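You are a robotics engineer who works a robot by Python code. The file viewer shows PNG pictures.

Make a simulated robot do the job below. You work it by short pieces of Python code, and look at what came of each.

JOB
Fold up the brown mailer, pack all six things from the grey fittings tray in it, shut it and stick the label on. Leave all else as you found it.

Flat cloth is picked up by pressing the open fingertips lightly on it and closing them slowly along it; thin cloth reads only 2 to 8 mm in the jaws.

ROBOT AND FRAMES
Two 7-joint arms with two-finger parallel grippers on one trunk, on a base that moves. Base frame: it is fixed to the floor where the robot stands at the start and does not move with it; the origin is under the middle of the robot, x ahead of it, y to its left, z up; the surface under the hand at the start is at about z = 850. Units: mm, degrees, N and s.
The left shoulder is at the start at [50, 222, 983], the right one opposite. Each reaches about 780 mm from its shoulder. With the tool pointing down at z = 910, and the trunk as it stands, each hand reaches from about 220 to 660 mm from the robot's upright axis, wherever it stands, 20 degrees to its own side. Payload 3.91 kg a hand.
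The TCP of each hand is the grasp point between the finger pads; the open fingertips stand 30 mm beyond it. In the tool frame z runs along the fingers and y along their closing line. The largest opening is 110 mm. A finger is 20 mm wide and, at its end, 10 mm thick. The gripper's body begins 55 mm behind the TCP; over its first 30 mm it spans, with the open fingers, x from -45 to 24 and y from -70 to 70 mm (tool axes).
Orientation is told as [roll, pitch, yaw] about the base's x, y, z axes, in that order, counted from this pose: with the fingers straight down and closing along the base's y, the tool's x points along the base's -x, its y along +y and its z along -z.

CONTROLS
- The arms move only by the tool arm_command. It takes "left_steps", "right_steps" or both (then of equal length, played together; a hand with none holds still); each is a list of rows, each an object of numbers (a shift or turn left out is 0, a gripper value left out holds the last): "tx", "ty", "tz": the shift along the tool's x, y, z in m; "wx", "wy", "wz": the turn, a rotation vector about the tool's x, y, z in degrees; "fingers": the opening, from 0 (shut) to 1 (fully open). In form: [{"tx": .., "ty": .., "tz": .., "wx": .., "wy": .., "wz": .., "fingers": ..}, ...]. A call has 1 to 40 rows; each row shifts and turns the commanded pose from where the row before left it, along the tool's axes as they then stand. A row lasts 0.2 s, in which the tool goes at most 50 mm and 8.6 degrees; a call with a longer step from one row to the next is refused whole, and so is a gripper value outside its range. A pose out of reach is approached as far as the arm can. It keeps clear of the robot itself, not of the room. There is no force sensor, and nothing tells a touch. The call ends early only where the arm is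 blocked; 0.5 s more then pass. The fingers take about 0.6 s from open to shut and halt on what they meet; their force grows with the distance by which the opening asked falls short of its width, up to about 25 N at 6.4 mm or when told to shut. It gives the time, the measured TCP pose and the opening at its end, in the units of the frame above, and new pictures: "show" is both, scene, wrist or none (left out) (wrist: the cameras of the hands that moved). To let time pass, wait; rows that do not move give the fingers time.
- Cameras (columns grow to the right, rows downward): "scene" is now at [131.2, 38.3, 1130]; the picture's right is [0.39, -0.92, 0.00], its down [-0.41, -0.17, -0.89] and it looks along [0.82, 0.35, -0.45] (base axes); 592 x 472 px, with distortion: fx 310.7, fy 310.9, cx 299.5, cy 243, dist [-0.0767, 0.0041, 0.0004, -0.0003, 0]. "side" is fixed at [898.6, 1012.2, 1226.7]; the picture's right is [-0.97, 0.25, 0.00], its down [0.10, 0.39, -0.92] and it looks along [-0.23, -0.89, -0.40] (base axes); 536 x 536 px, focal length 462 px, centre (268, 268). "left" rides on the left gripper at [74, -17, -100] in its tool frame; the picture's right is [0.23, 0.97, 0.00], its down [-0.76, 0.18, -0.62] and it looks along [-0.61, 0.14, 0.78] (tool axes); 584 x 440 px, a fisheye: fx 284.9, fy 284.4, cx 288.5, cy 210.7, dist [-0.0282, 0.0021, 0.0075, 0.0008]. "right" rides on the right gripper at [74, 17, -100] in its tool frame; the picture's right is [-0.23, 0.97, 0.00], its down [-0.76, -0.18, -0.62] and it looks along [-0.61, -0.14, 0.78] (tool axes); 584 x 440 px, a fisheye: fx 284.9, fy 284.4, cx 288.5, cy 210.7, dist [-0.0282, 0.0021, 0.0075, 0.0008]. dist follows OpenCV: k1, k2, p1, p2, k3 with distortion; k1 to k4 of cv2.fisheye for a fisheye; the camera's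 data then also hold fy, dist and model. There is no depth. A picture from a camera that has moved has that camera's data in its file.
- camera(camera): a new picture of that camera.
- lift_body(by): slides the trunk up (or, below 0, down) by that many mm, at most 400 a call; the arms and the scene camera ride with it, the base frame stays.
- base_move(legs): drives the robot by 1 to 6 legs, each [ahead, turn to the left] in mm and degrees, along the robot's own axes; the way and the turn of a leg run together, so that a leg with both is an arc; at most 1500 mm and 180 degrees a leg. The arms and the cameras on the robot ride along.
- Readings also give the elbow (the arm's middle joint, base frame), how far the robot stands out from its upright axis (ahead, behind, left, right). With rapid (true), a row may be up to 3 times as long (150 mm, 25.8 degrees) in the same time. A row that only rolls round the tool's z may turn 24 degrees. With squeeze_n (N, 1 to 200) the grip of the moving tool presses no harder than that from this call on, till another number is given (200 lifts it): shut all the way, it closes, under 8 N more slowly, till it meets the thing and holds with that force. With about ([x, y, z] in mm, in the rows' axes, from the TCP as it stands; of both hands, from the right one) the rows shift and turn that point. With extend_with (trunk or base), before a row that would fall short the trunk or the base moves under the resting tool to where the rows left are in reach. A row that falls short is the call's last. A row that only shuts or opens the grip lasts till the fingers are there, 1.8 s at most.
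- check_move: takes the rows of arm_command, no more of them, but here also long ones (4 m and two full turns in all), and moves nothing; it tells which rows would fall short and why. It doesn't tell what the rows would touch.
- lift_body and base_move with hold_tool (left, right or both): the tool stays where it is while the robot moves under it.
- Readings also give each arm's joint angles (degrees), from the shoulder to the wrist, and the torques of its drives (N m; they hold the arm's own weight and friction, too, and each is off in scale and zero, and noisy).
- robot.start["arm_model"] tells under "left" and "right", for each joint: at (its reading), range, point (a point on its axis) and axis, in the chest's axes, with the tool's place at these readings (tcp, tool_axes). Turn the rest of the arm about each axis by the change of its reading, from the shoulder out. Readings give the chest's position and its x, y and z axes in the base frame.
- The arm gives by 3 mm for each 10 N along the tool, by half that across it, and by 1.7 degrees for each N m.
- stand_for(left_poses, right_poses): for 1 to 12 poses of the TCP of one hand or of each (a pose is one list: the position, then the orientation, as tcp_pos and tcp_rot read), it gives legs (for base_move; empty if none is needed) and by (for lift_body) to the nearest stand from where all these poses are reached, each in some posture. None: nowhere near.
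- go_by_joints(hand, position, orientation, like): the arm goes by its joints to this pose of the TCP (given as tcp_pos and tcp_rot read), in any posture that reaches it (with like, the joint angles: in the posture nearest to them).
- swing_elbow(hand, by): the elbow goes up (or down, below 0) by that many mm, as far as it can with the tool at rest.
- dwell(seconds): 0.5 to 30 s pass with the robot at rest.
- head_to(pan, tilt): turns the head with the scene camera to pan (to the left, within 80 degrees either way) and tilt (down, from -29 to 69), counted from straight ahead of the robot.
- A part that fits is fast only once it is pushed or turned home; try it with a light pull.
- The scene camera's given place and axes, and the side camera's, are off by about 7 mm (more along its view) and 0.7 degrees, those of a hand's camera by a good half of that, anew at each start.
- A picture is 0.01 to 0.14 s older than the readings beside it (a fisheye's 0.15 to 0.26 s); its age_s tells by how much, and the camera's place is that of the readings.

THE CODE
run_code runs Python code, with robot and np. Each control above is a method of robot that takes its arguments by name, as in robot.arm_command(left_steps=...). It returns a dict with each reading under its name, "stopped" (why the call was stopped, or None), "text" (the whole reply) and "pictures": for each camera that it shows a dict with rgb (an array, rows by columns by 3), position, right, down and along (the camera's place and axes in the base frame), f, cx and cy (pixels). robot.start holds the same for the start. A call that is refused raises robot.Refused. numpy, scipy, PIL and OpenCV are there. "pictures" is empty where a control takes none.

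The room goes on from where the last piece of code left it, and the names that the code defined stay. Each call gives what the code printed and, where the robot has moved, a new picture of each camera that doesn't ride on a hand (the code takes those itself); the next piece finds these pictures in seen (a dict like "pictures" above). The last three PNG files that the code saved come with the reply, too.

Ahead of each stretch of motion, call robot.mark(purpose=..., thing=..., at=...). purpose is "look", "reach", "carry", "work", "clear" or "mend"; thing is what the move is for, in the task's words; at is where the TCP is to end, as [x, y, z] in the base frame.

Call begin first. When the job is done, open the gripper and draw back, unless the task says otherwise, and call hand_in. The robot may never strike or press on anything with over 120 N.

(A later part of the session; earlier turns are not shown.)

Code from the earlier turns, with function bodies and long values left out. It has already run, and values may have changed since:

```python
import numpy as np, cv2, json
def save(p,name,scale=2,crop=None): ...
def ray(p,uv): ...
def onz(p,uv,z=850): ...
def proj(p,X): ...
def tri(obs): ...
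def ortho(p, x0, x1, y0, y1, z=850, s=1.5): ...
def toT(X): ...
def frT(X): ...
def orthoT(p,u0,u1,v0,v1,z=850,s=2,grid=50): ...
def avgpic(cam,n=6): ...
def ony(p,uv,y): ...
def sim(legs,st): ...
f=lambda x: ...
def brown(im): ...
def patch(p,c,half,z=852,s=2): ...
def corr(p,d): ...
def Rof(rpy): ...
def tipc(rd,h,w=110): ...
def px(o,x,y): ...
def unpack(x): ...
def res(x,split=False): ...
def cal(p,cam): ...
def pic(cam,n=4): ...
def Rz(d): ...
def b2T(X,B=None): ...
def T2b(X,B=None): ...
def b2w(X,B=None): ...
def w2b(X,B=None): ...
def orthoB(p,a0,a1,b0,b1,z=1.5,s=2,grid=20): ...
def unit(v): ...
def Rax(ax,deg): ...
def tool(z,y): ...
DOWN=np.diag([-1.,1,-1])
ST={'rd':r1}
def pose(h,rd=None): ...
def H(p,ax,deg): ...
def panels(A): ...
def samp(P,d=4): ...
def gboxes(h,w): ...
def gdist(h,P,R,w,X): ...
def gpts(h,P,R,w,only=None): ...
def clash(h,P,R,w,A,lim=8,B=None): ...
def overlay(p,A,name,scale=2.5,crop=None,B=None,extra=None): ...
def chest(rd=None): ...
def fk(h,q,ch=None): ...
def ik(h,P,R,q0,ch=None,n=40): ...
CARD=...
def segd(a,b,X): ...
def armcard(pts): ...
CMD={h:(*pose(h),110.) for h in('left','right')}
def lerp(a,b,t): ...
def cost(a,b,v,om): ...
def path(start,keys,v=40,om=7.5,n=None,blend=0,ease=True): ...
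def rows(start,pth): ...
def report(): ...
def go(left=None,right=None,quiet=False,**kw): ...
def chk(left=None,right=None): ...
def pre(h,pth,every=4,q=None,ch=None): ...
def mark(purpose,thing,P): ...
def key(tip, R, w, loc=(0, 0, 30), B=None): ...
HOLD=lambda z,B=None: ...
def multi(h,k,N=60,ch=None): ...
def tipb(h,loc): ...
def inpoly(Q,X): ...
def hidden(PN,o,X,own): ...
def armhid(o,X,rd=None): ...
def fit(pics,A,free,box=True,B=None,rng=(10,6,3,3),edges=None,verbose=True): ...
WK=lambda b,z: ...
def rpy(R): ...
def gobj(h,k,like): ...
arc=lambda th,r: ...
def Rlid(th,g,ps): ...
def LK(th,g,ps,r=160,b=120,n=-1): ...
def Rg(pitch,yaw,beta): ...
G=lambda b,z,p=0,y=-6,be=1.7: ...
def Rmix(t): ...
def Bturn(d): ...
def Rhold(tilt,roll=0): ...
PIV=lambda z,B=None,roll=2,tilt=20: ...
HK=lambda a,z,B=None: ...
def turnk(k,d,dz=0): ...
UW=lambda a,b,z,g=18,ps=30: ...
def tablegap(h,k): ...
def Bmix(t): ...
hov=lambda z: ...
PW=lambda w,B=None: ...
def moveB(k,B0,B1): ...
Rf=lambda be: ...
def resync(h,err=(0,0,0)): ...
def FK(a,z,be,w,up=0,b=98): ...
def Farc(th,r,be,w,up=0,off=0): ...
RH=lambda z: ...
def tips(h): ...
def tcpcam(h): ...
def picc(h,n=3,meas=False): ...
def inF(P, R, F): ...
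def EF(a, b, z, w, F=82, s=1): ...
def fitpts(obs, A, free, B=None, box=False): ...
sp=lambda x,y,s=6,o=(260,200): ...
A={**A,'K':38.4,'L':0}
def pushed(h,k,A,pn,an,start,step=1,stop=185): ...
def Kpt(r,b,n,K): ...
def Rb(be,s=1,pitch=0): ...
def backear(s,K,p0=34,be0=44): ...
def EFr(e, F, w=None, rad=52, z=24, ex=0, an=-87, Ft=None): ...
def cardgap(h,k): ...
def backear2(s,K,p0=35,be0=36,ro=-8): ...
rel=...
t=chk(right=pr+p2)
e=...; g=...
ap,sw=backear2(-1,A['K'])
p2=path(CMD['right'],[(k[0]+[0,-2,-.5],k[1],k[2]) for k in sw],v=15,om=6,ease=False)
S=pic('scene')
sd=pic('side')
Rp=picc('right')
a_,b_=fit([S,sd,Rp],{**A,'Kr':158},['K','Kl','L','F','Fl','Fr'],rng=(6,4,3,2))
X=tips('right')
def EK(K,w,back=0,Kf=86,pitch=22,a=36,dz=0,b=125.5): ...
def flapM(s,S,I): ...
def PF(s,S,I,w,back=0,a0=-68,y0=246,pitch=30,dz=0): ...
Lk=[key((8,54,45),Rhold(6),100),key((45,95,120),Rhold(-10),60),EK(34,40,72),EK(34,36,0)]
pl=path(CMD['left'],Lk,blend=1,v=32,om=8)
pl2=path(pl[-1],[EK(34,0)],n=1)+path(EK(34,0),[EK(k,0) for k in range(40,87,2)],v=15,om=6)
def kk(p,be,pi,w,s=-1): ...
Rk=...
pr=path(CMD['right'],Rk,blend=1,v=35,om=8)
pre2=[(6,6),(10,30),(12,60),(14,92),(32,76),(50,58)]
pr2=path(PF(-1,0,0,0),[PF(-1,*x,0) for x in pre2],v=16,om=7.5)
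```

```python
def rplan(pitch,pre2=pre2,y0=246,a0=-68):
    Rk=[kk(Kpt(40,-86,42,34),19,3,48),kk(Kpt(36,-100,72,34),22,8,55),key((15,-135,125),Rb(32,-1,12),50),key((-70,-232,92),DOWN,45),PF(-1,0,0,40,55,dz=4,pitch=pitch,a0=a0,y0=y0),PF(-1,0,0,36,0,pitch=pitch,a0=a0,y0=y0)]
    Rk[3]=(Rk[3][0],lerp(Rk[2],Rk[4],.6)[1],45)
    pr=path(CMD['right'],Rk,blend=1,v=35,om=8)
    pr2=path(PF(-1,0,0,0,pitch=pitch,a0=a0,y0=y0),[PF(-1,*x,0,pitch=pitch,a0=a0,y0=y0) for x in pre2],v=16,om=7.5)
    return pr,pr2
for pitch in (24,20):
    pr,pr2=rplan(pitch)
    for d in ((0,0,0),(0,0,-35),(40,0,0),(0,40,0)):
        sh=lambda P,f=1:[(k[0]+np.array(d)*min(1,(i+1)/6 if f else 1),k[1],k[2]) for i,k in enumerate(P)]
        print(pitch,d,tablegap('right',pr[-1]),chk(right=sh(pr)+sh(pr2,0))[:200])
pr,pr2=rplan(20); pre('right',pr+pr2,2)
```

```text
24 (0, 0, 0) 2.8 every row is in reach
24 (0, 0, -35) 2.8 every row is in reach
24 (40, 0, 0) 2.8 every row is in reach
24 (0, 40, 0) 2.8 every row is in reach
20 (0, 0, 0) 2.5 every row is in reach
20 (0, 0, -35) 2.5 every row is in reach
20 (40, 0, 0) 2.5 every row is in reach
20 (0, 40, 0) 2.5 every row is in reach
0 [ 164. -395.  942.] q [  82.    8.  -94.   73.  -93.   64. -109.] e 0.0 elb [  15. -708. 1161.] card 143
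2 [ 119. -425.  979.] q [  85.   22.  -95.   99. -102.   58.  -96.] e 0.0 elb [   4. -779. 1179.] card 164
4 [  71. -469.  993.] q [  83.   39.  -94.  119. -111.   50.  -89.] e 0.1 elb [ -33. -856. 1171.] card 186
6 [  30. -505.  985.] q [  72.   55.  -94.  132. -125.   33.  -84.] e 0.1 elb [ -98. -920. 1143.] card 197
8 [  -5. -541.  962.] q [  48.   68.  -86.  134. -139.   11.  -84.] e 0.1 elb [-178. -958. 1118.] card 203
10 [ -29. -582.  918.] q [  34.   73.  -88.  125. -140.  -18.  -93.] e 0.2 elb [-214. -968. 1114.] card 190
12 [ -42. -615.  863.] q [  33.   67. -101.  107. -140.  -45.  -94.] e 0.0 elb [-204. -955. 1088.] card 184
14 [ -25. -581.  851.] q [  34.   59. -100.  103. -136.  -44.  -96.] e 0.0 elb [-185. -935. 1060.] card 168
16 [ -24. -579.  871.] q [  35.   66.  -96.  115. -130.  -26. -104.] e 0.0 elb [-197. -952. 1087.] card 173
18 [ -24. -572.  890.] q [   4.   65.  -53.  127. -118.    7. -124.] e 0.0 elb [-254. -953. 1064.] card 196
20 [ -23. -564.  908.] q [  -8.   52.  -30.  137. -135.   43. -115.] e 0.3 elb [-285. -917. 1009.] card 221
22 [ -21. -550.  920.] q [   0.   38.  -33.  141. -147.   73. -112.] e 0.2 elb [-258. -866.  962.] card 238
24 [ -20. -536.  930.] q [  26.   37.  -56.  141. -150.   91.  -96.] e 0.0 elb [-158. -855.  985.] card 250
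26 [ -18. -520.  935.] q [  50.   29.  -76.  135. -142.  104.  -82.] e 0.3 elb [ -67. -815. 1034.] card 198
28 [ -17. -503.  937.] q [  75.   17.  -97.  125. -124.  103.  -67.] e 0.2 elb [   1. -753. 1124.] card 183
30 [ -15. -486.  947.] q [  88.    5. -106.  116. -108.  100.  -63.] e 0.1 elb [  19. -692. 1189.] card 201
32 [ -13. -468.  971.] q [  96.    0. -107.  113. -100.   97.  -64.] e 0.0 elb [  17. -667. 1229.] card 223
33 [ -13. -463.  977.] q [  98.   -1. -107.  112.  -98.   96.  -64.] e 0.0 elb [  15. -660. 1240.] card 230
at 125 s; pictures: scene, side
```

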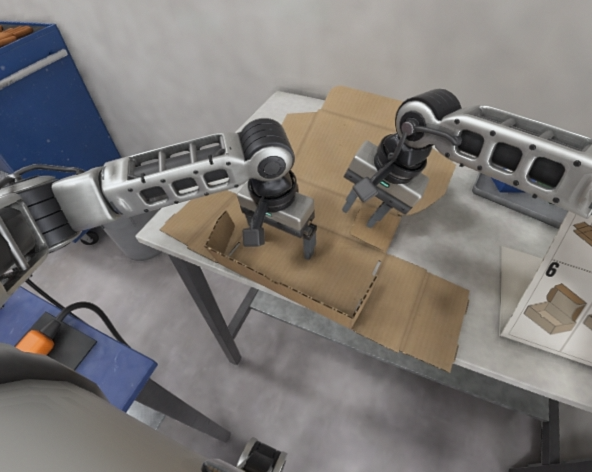

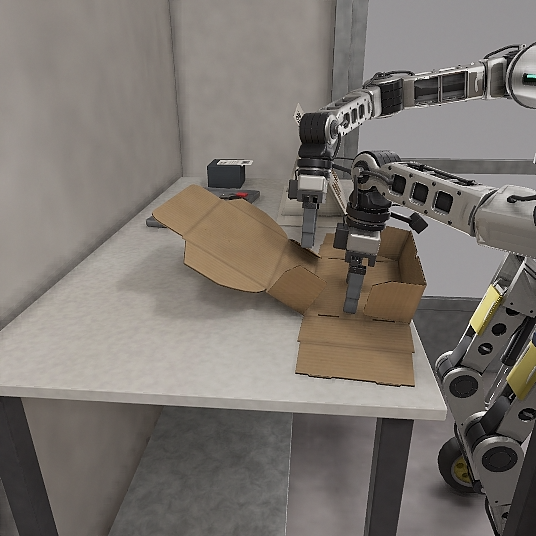

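```python
def PF(s,S,I,w,back=0,a0=-69,y0=246,pitch=23,dz=0):
    M=flapM(s,S,I); R0=Rax((1,0,0),-s*90)@Rhold(pitch); R=M[:3,:3]@R0
    P=(M@np.array([a0,s*y0,1.2,1]))[:3]
    return key(P-back*R[:,2]+[0,0,dz],R,w)
Rk=[kk(Kpt(40,-86,42,34),19,3,48),kk(Kpt(36,-100,72,34),22,8,55),key((15,-135,125),Rb(32,-1,12),50),key((-82,-235,88),DOWN,45),PF(-1,0,0,40,68,dz=4),PF(-1,0,0,36,22)]
Rk[3]=(Rk[3][0],lerp(Rk[2],Rk[4],.6)[1],45)
pr=path(CMD['right'],Rk,blend=1,v=35,om=8)
Lk=[key((8,54,45),Rhold(6),100),key((45,95,120),Rhold(-10),60),EK(34,40,72),EK(34,36,22)]
pl=[CMD['left']]*3+path(CMD['left'],Lk,blend=1,n=len(pr)-3)
ok=True
for i,(l,r) in enumerate(zip(pl,pr)):
    c=clash('right',*r,A,6); print(i,clash('left',*l,A,6),T2b(r[0]).round(),'tg',tablegap('right',r),c,round(min(gdist('right',*r,gpts('left',*l)).values())))
t=chk(left=pl,right=pr); print(t)
if t.startswith('every'):
    mark('reach','right side flap of the mailer, left hand to the left back ear',pr[-1][0])
    go(left=pl,right=pr)
    S=pic('scene'); sd=pic('side'); Rp=picc('right'); Lp=picc('left')
    a_,b_=fit([S,sd,Rp,Lp],A,['K','Kl','Kr','L','F','Fl','Fr'],rng=(6,4,3,2))
    X=np.vstack([tips('right'),tips('left')]); print(T2b(X).round(1))
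    overlay(S,a_,'s.png',2,B=b_,extra=X); overlay(Lp,a_,'l.png',2,B=b_); overlay(Rp,a_,'r.png',2,B=b_,extra=np.c_[np.zeros(30),np.linspace(-300,-700,30),np.full(30,850)])
```

```text
0 ['B/tip-:-5'] [ 91. -71.  92.] tg 52.7 [] 33
1 ['B/tip-:-5'] [ 70. -84. 115.] tg 72.1 [] 29
2 ['B/tip-:-5'] [  49. -105.  129.] tg 84.6 [] 37
3 [] [  28. -129.  140.] tg 94.7 [] 62
4 [] [   6. -153.  142.] tg 95.7 [] 88
5 [] [ -17. -175.  141.] tg 93.6 [] 118
6 [] [ -36. -193.  134.] tg 86.9 [] 152
7 [] [ -55. -211.  127.] tg 81.2 [] 194
8 [] [ -71. -233.  111.] tg 68.2 [] 242
9 [] [ -86. -256.   93.] tg 47.6 [] 293
10 [] [ -93. -278.   70.] tg 27.6 [] 337
11 [] [ -98. -300.   45.] tg 27.1 [] 380
12 [] [-102. -319.   18.] tg 29.7 [] 415
13 [] [ -96. -309.    3.] tg 22.3 [] 399
14 [] [ -89. -294.    1.] tg 14.3 [] 377
every row is in reach
left P [ 180.6 -202.6  936. ] err [ 4.2 -3.5  0.4] [ 0.2 -0.  -0.1] w 36.1 q [  78.   20.  -85.   35.   87. -111.    9.] elb [  -6. -159. 1146.] card 449 tq [16.37, 0.83, 2.91, 0.58, 0.08, -0.32, -0.04]
right P [ -36.9 -598.3  850.7] err [ 0.6  0.9 -0.5] [-0.1 -0.  -0. ] w 35.2 q [   8.   61.  -72.  105. -150.  -39.  -88.] elb [-243. -944. 1049.] card 190 tq [3.31, 6.68, 3.36, 4.32, 0.21, -1.15, 0.04]
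t 129.2 chest [-332.4 -469.8 1203.3] stopped None
fit box [  80.4 -315.1   -5.5] {'K': np.float64(31.7), 'Kl': np.float64(78.2), 'Kr': np.float64(77.0), 'L': np.float64(0.3), 'F': np.float64(76.2), 'Fl': np.float64(79.8), 'Fr': np.float64(85.2)} n [266, 237, 117, 12] med 0.29
[[ -67.9 -269.2  -18.6]
 [ -86.3 -261.4  -18.6]
 [ -86.3 -261.4  -27.6]
 [ -67.9 -269.3  -27.6]
 [ -67.9 -269.2   19.9]
 [ -86.3 -261.3   19.9]
 [ -86.3 -261.3   28.9]
 [ -67.9 -269.1   28.9]
 [  81.9  102.8   55. ]
 [  64.6  102.8   65. ]
 [  64.6   93.8   64.9]
 [  81.9   93.8   54.9]
 [  82.   142.2   55.1]
 [  64.7  142.2   65.1]
 [  64.7  151.2   65.1]
 [  82.   151.2   55.1]]
at 129 s; pictures: scene, side, s.png, l.png, r.png
```

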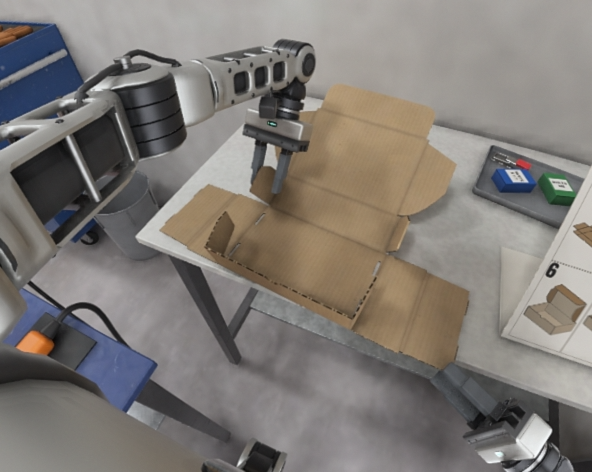

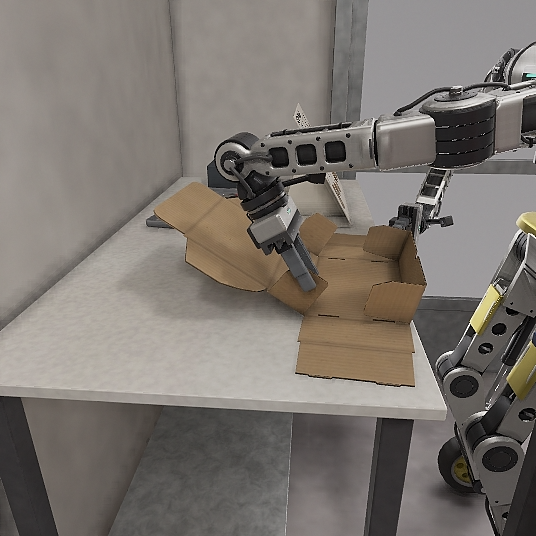

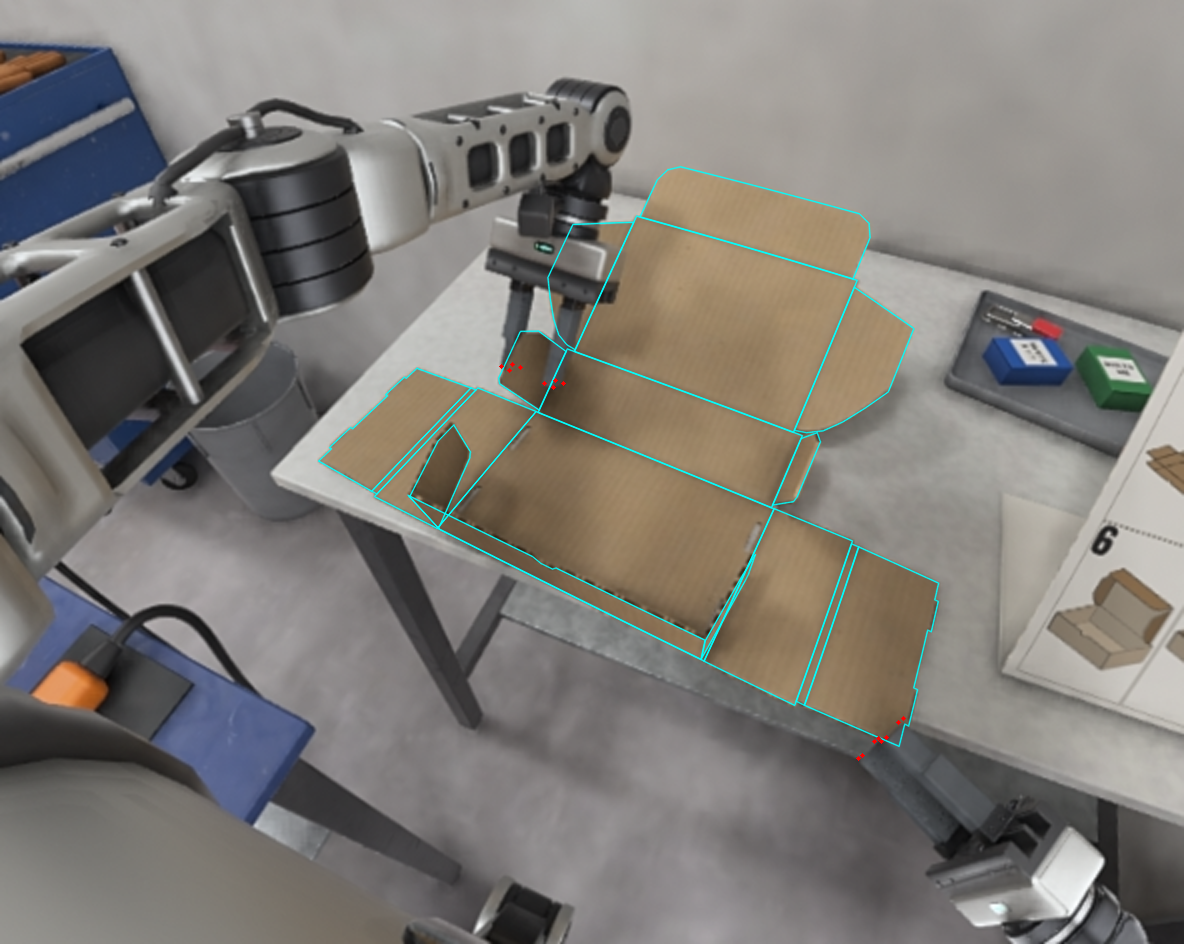

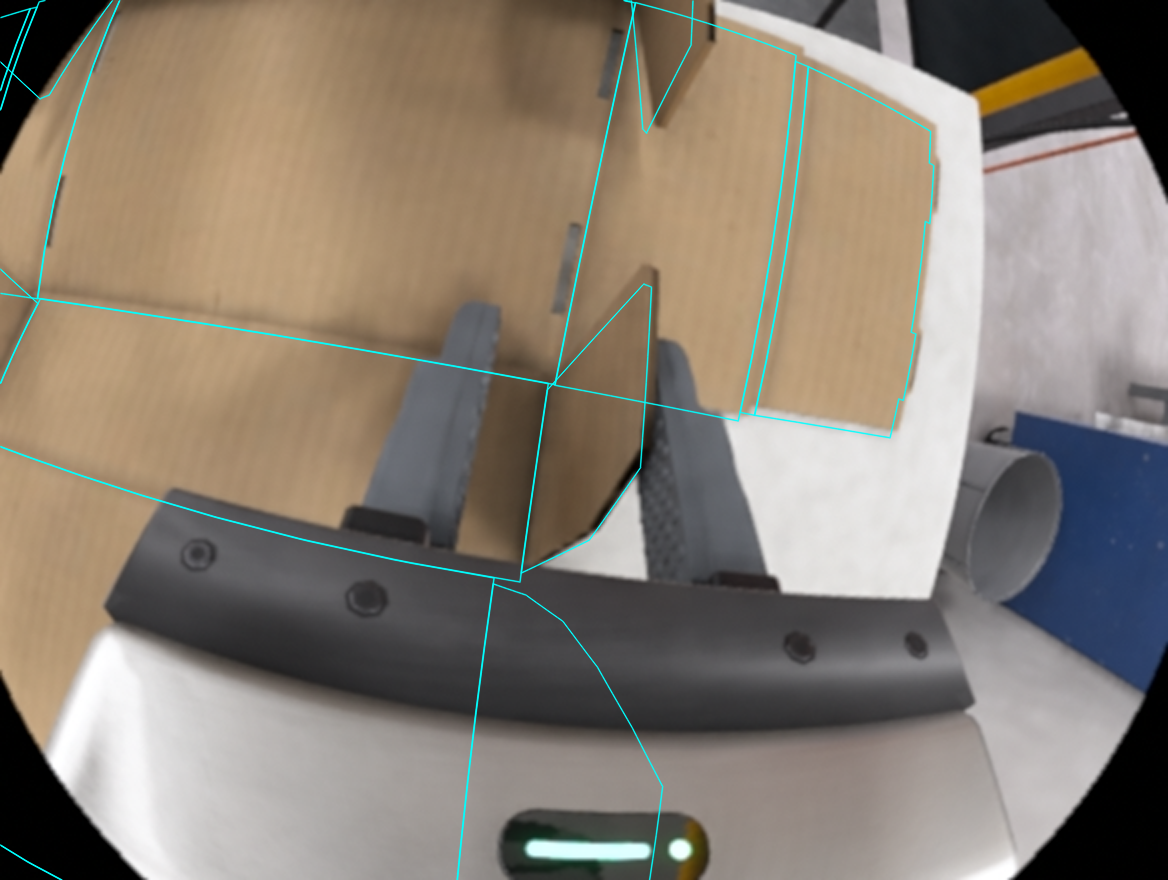

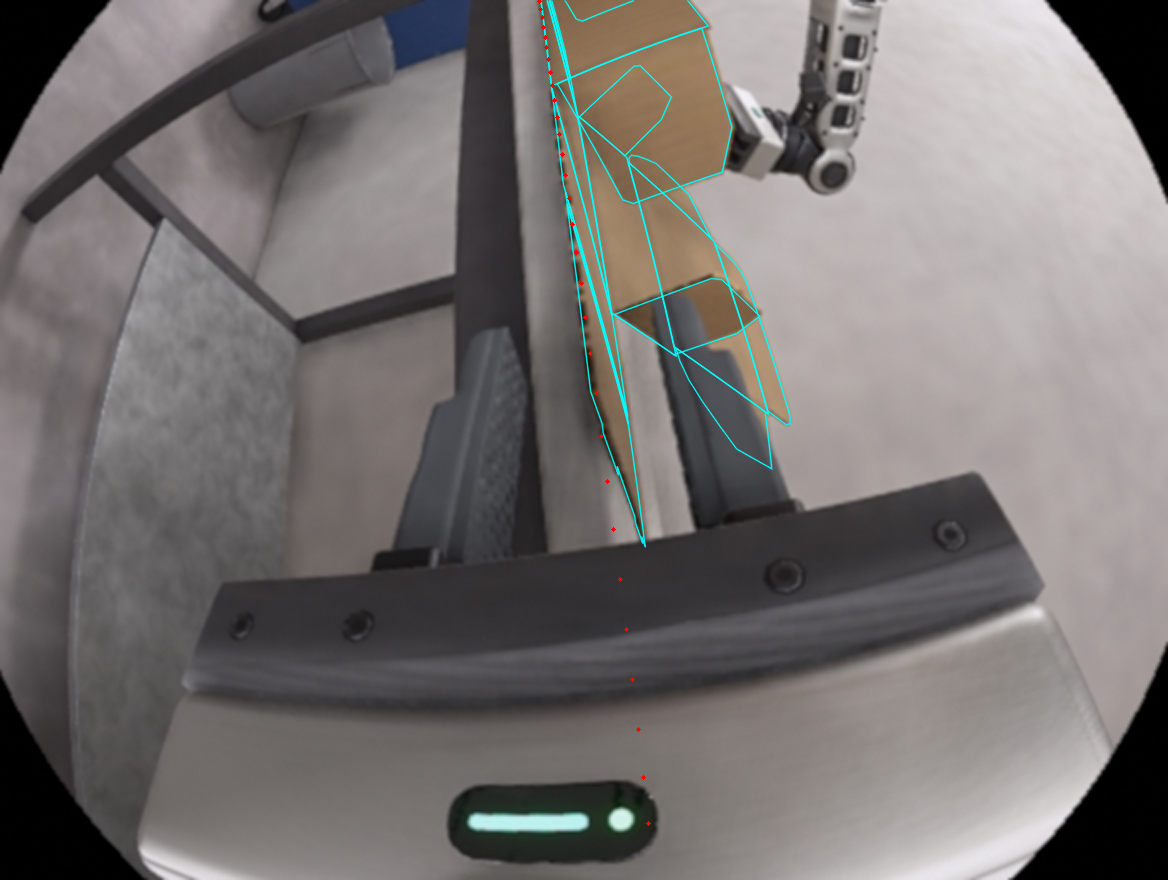

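```python
A.update(a_); BOX=list(b_)
Lm=picc('left',meas=True)
aL,bL=fit([Lp],A,['K','Kl'],rng=(6,4,3,2))
aM,bM=fit([Lm],A,['K','Kl'],rng=(6,4,3,2))
aS,bS=fit([S,sd],A,['K','Kl','Kr','Fr'],rng=(4,3,2))
overlay(Lp,aL,'l.png',2,B=bL); overlay(Lm,A,'l2.png',2)
overlay(sd,aS,'sd.png',5,crop=(230,170,450,380),B=bS,extra=tips('left'))
```

```text
fit box [  77.9 -311.1   -5.3] {'K': np.float64(32.5), 'Kl': np.float64(80.4)} n [61] med 0.23
fit box [  81.3 -313.4   -5.5] {'K': np.float64(33.3), 'Kl': np.float64(81.1)} n [57] med 0.25
fit box [  80.7 -315.1   -5.5] {'K': np.float64(31.5), 'Kl': np.float64(78.6), 'Kr': np.float64(76.6), 'Fr': np.float64(88.0)} n [271, 233] med 0.25
at 129 s; pictures: l.png, l2.png, sd.png
```

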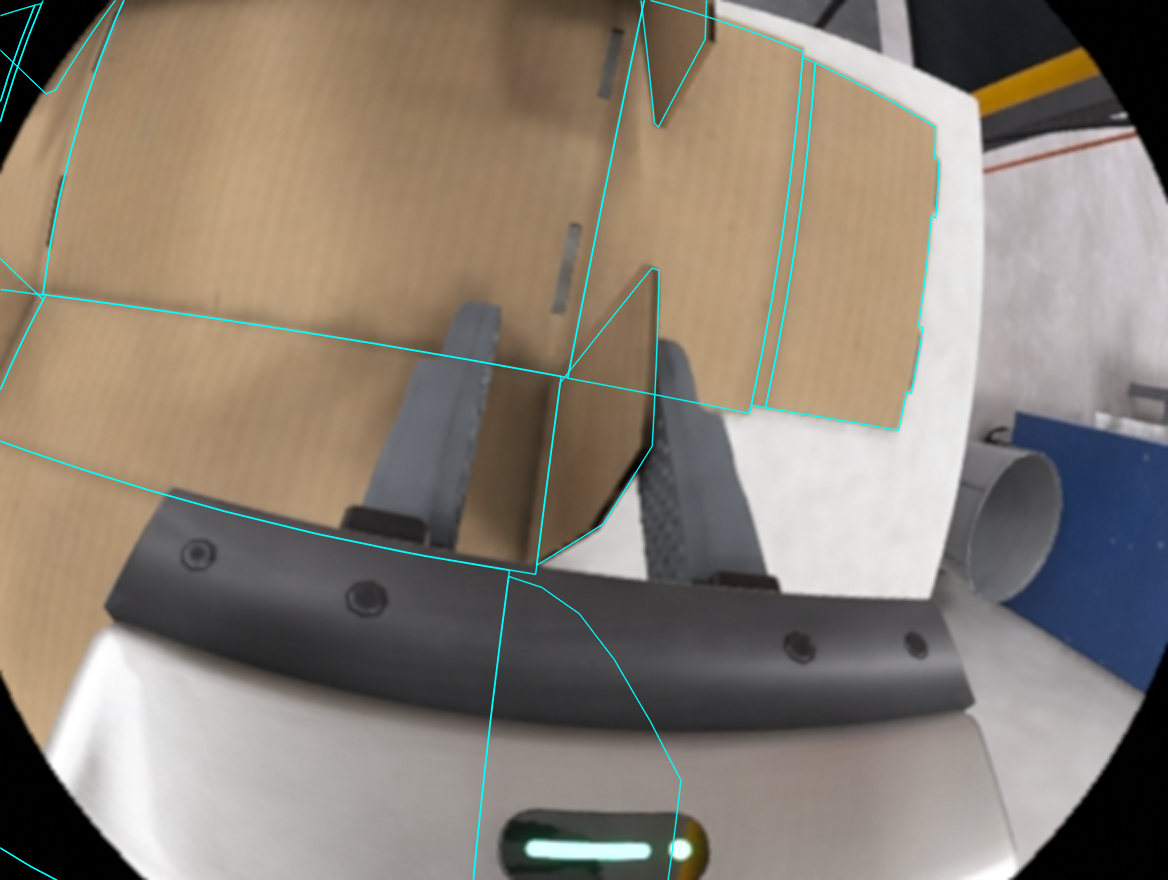

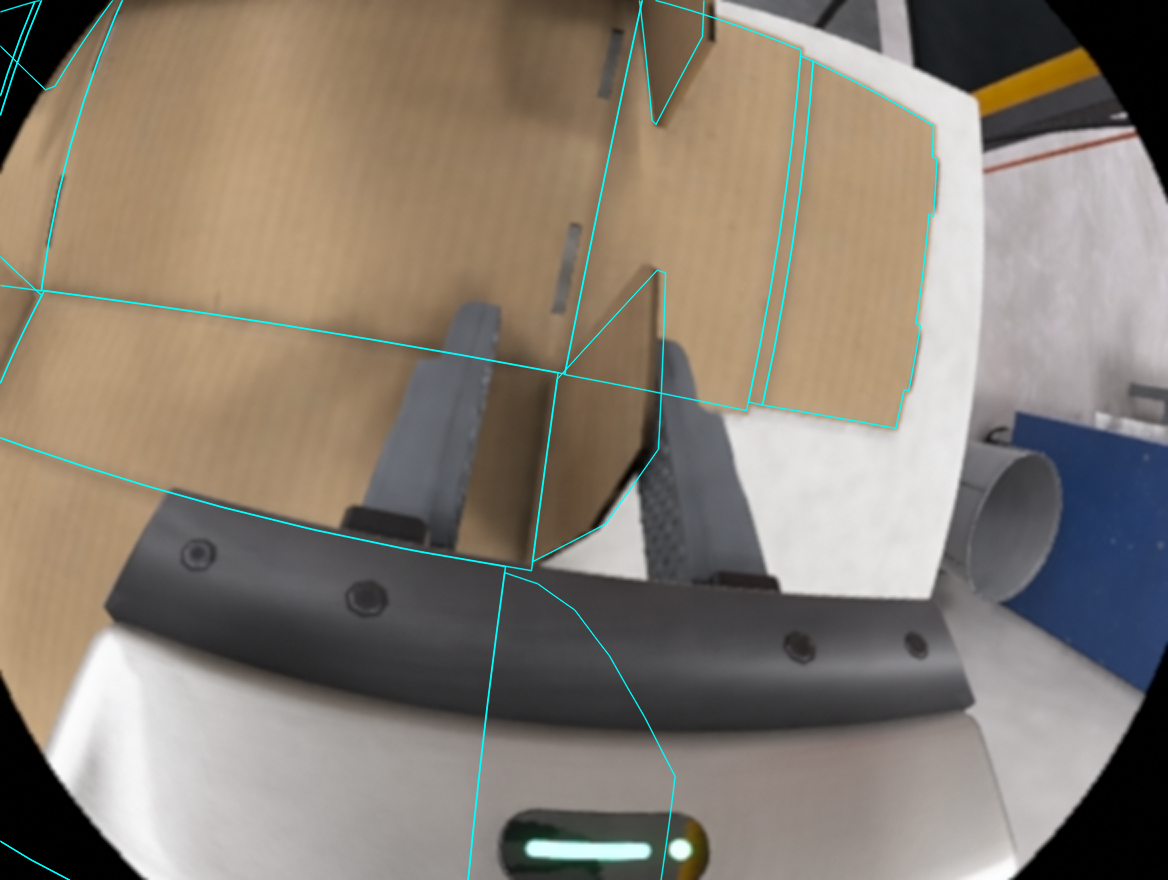

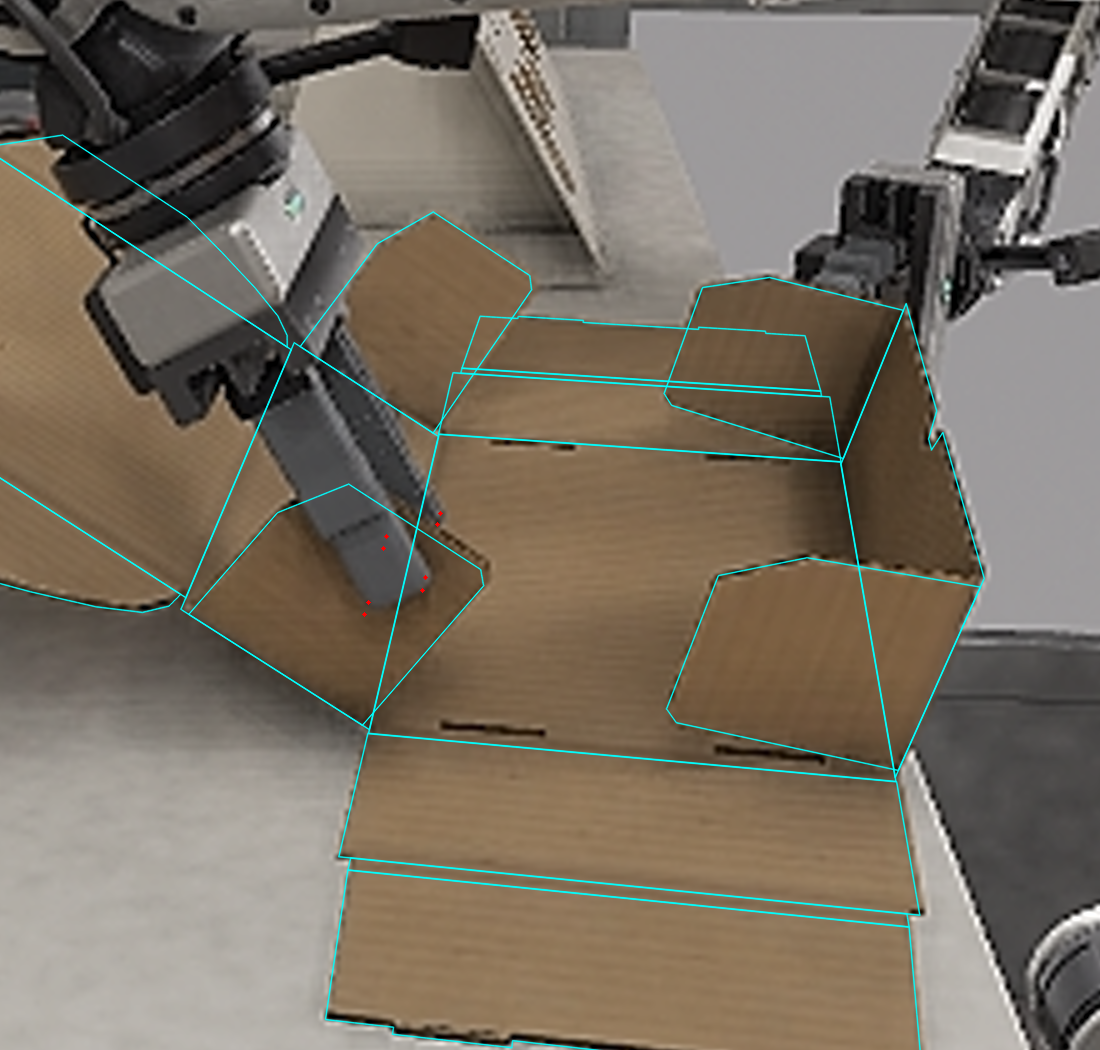

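```python
CMD['left']=(CMD['left'][0]+[3.3,-3.0,0],CMD['left'][1],CMD['left'][2])
K0=32
p1=path(CMD['left'],[EK(K0,24)],n=2)+[EK(K0,0),EK(K0,0)]
p2=path(EK(K0,0),[EK(k,0) for k in np.linspace(K0+3,86,18)],v=15,om=6)+[EK(86,0,dz=-5.5)]
t=chk(left=p1+p2); print(t)
if t.startswith('every'):
    mark('reach','left back ear of the mailer',p1[-1][0]); go(left=p1,quiet=True)
    print(ST['rd']['left_grip_width'])
    mark('work','back wall of the mailer, swung upright by its ear',p2[-1][0]); go(left=p2)
    S=pic('scene'); sd=pic('side'); Rp=picc('right',meas=True); Lp=picc('left',meas=True)
    a_,b_=fit([S,sd,Rp,Lp],{**A,'K':86,'Kl':90},['K','Kr','L','F','Fl','Fr'],rng=(8,5,3,2))
    X=np.vstack([tips('right'),tips('left')]); print(T2b(X).round(1))
    overlay(S,a_,'s.png',2,B=b_,extra=X); overlay(sd,a_,'sd.png',4,crop=(220,90,480,400),B=b_); overlay(Rp,a_,'r.png',2,B=b_)
```

```text
every row is in reach
2.4
left P [ 117.5 -192.1  883.7] err [0.3 0.4 5.3] [0.2 0.7 0.1] w 2.4 q [ 60.  62. -82. 110.  55. -63.  48.] elb [-151.   11. 1128.] card 484 tq [4.16, 1.91, 1.73, 0.81, 0.09, 0.3, 0.01]
right P [ -37.4 -598.5  850.9] err [ 0.1  0.7 -0.3] [-0.  -0.1 -0. ] w 35.2 q [   8.   62.  -72.  105. -150.  -39.  -88.] elb [-243. -944. 1049.] card 191 tq [3.66, 5.75, 3.25, 3.97, 0.07, -1.14, 0.11]
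t 133.1 chest [-333.5 -469.6 1201.8] stopped None
fit box [  80.6 -313.4   -5.5] {'K': np.float64(84.9), 'Kr': np.float64(76.1), 'L': np.float64(-0.7), 'F': np.float64(78.2), 'Fl': np.float64(79.2), 'Fr': np.float64(87.0)} n [244, 188, 157, 40] med 0.73
[[ -68.8 -269.9  -18.3]
 [ -87.2 -262.   -18.4]
 [ -87.2 -262.   -27.4]
 [ -68.8 -269.9  -27.3]
 [ -68.9 -269.8   20.2]
 [ -87.2 -262.    20.1]
 [ -87.3 -262.    29.1]
 [ -68.9 -269.8   29.2]
 [  45.3  123.2    9.4]
 [  26.6  123.2    2.1]
 [  26.7  114.2    2.1]
 [  45.3  114.2    9.4]
 [  45.3  128.9    9.4]
 [  26.6  128.9    2.1]
 [  26.6  137.9    2.1]
 [  45.3  137.9    9.4]]
at 133 s; pictures: scene, side, s.png, sd.png, r.png
```

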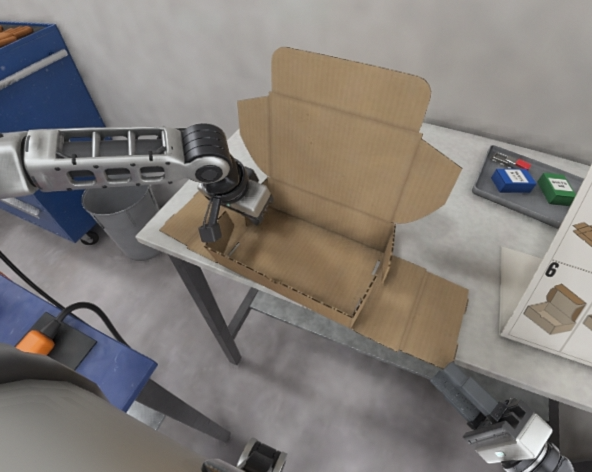

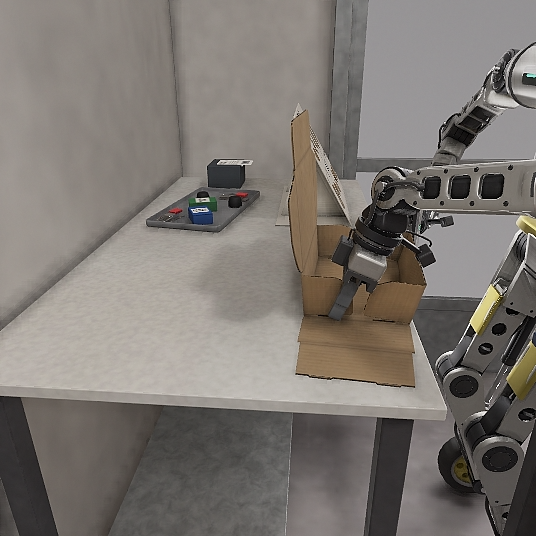

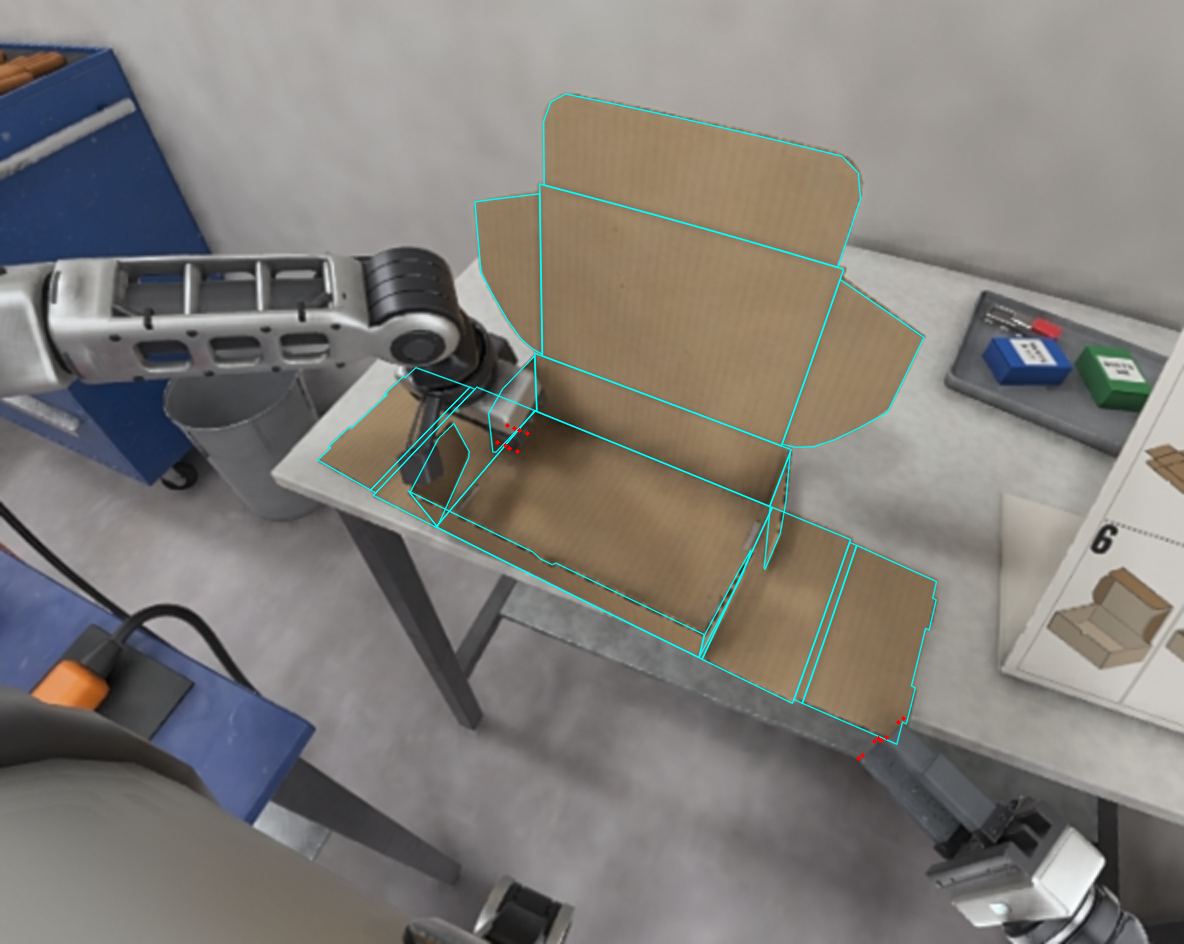

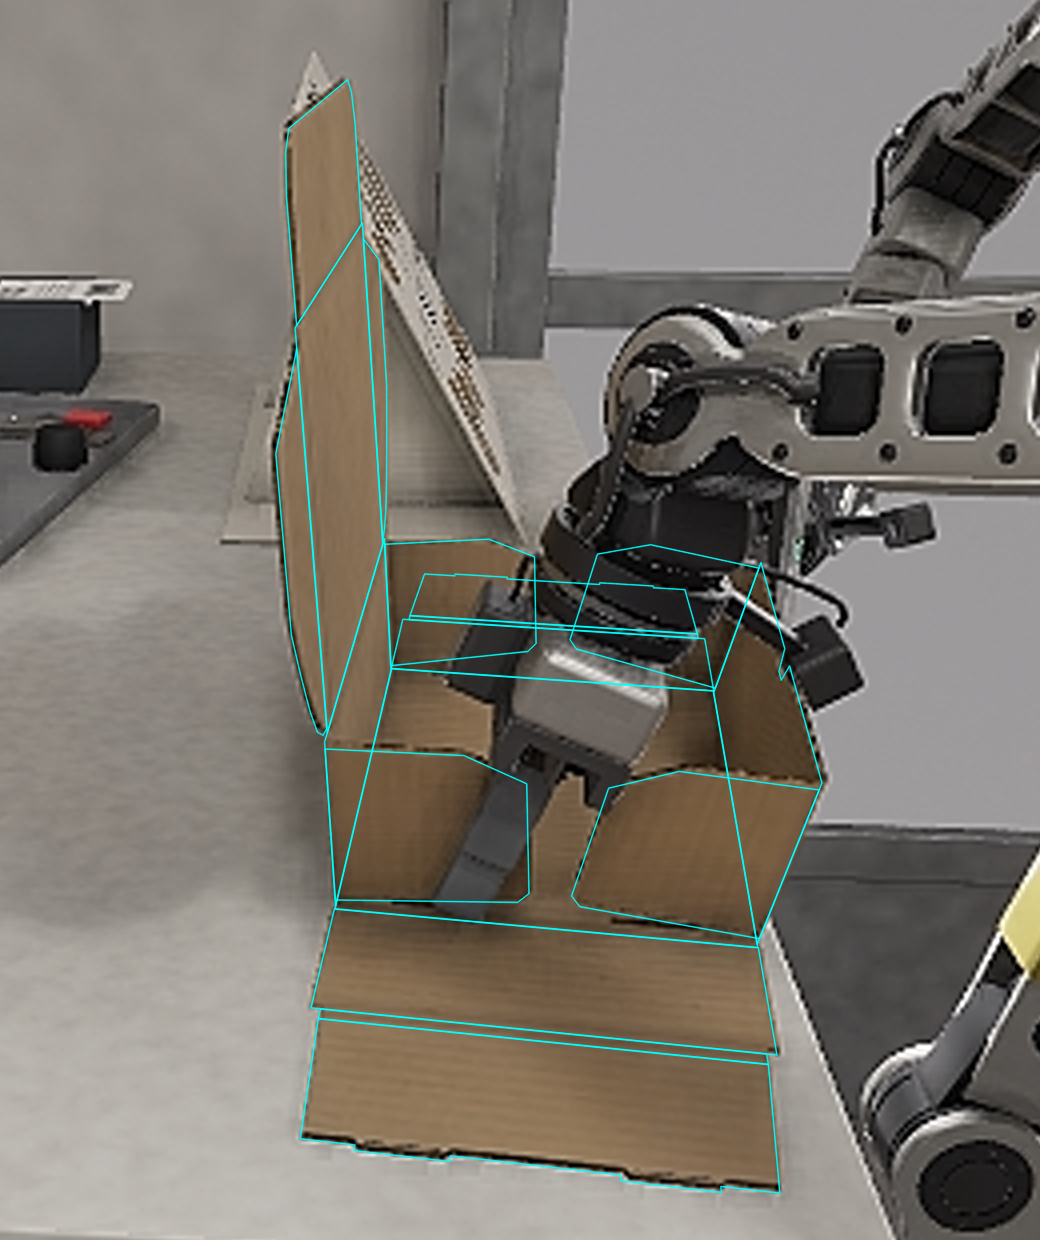

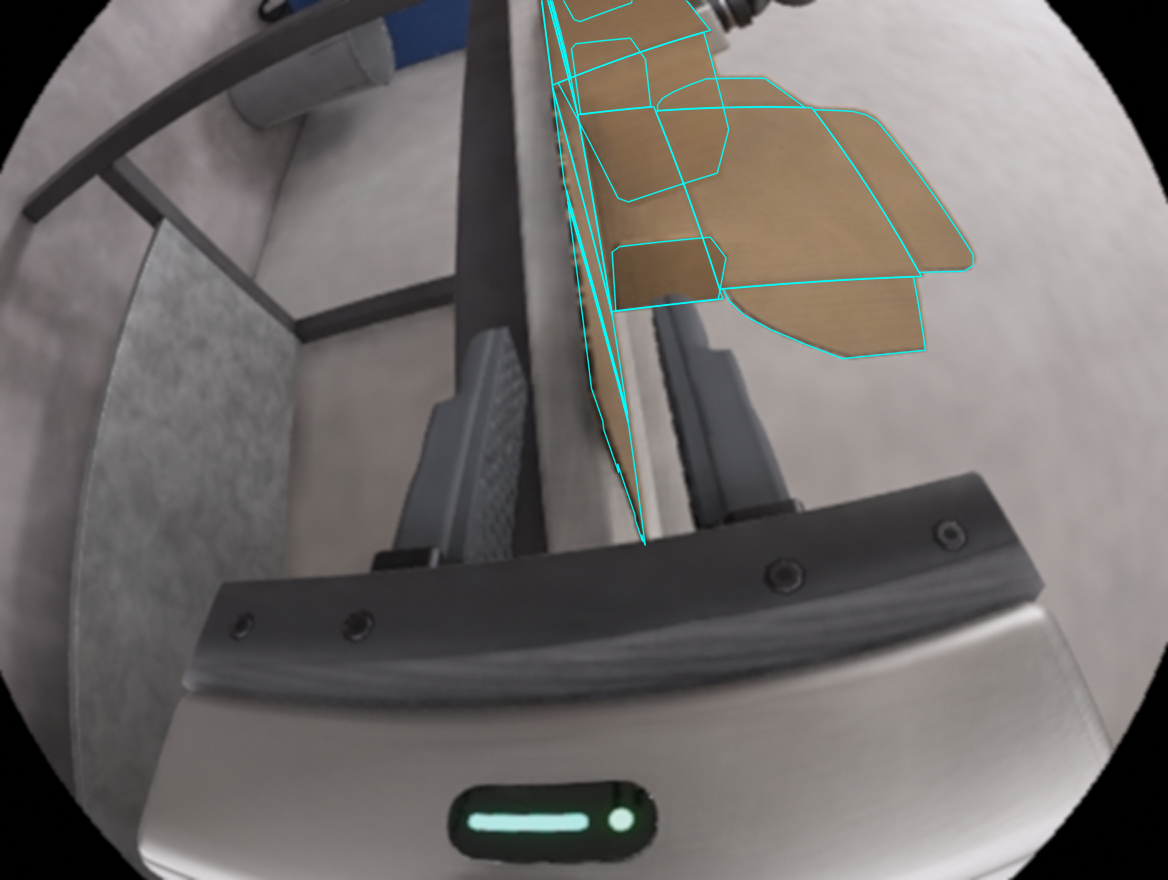

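```python
A.update(a_); BOX=[80.6,-314.6,-5.5]
g=PF(-1,0,0,20); p1=path(CMD['right'],[g],n=2)+[PF(-1,0,0,0),PF(-1,0,0,0)]
pre2=[(4,3),(8,20),(9,40),(9,60),(9,80),(9,99),(20,90),(32,78),(44,66),(55,55)]
p2=path(p1[-1],[PF(-1,*x,0) for x in pre2],v=14,om=6.5)
t=chk(right=p1+p2); print(len(p2),t,tablegap('right',g),[tablegap('right',k) for k in p2[:5]])
print(clash('right',*p2[-1],{**A,'Sr':55,'Ir':55},15))
if t.startswith('every'):
    mark('reach','right side flap of the mailer',p1[-1][0]); go(right=p1,quiet=True)
    w=ST['rd']['right_grip_width']; print(w,(pose('right')[0]-CMD['right'][0]).round(1))
    if 1<w<5:
        mark('work','right side wall of the mailer, creased',p2[-1][0]); go(right=p2)
    S=pic('scene'); sd=pic('side'); Rp=picc('right',meas=True)
    a_,b_=fit([S,sd,Rp],{**A,'Sr':55,'Ir':55},['K','Kr','L','F','Fr','Sr','Ir'],rng=(8,5,3,2))
    X=tips('right'); print(T2b(X).round(1))
    overlay(S,a_,'s.png',2,B=b_,extra=X); overlay(sd,a_,'sd.png',4,crop=(220,90,480,400),B=b_); overlay(Rp,a_,'r.png',2,B=b_)
```

```text
22 every row is in reach 2.9 [2.9, 4.9, 11.0, 14.2, 20.8]
['Ir/tip-:-0']
2.2 [0.5 2.2 0.8]
left P [ 117.5 -192.1  883.7] err [0.3 0.4 5.3] [0.2 0.6 0.1] w 2.4 q [ 62.  62. -84. 110.  55. -62.  48.] elb [-152.   10. 1132.] card 484 tq [4.92, 2.09, 1.79, 1.1, 0.35, 0.4, -0.09]
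right P [ -13.6 -454.3  978.8] err [ 0.3  0.2 -0.4] [-0.6  0.2 -0.1] w 2.3 q [  88.   -3. -100.  110. -106.  110.  -66.] elb [  19. -652. 1189.] card 203 tq [9.66, 0.1, 6.12, 0.25, -0.63, -0.59, 0.04]
t 139.4 chest [-333.5 -470.  1201.3] stopped None
fit box [  80.7 -313.4   -5.4] {'K': np.float64(85.8), 'Kr': np.float64(86.1), 'L': np.float64(-2.6), 'F': np.float64(80.4), 'Fr': np.float64(88.3), 'Sr': np.float64(53.6), 'Ir': np.float64(55.8)} n [97, 202, 46] med 0.42
[[ -59.6 -159.1  107.5]
 [ -78.  -161.8  100.3]
 [ -78.  -170.2  103.4]
 [ -59.6 -167.5  110.7]
 [ -59.6 -153.9  105.6]
 [ -78.  -156.6   98.3]
 [ -78.  -148.2   95.1]
 [ -59.5 -145.4  102.4]]
at 139 s; pictures: scene, side, s.png, sd.png, r.png
```

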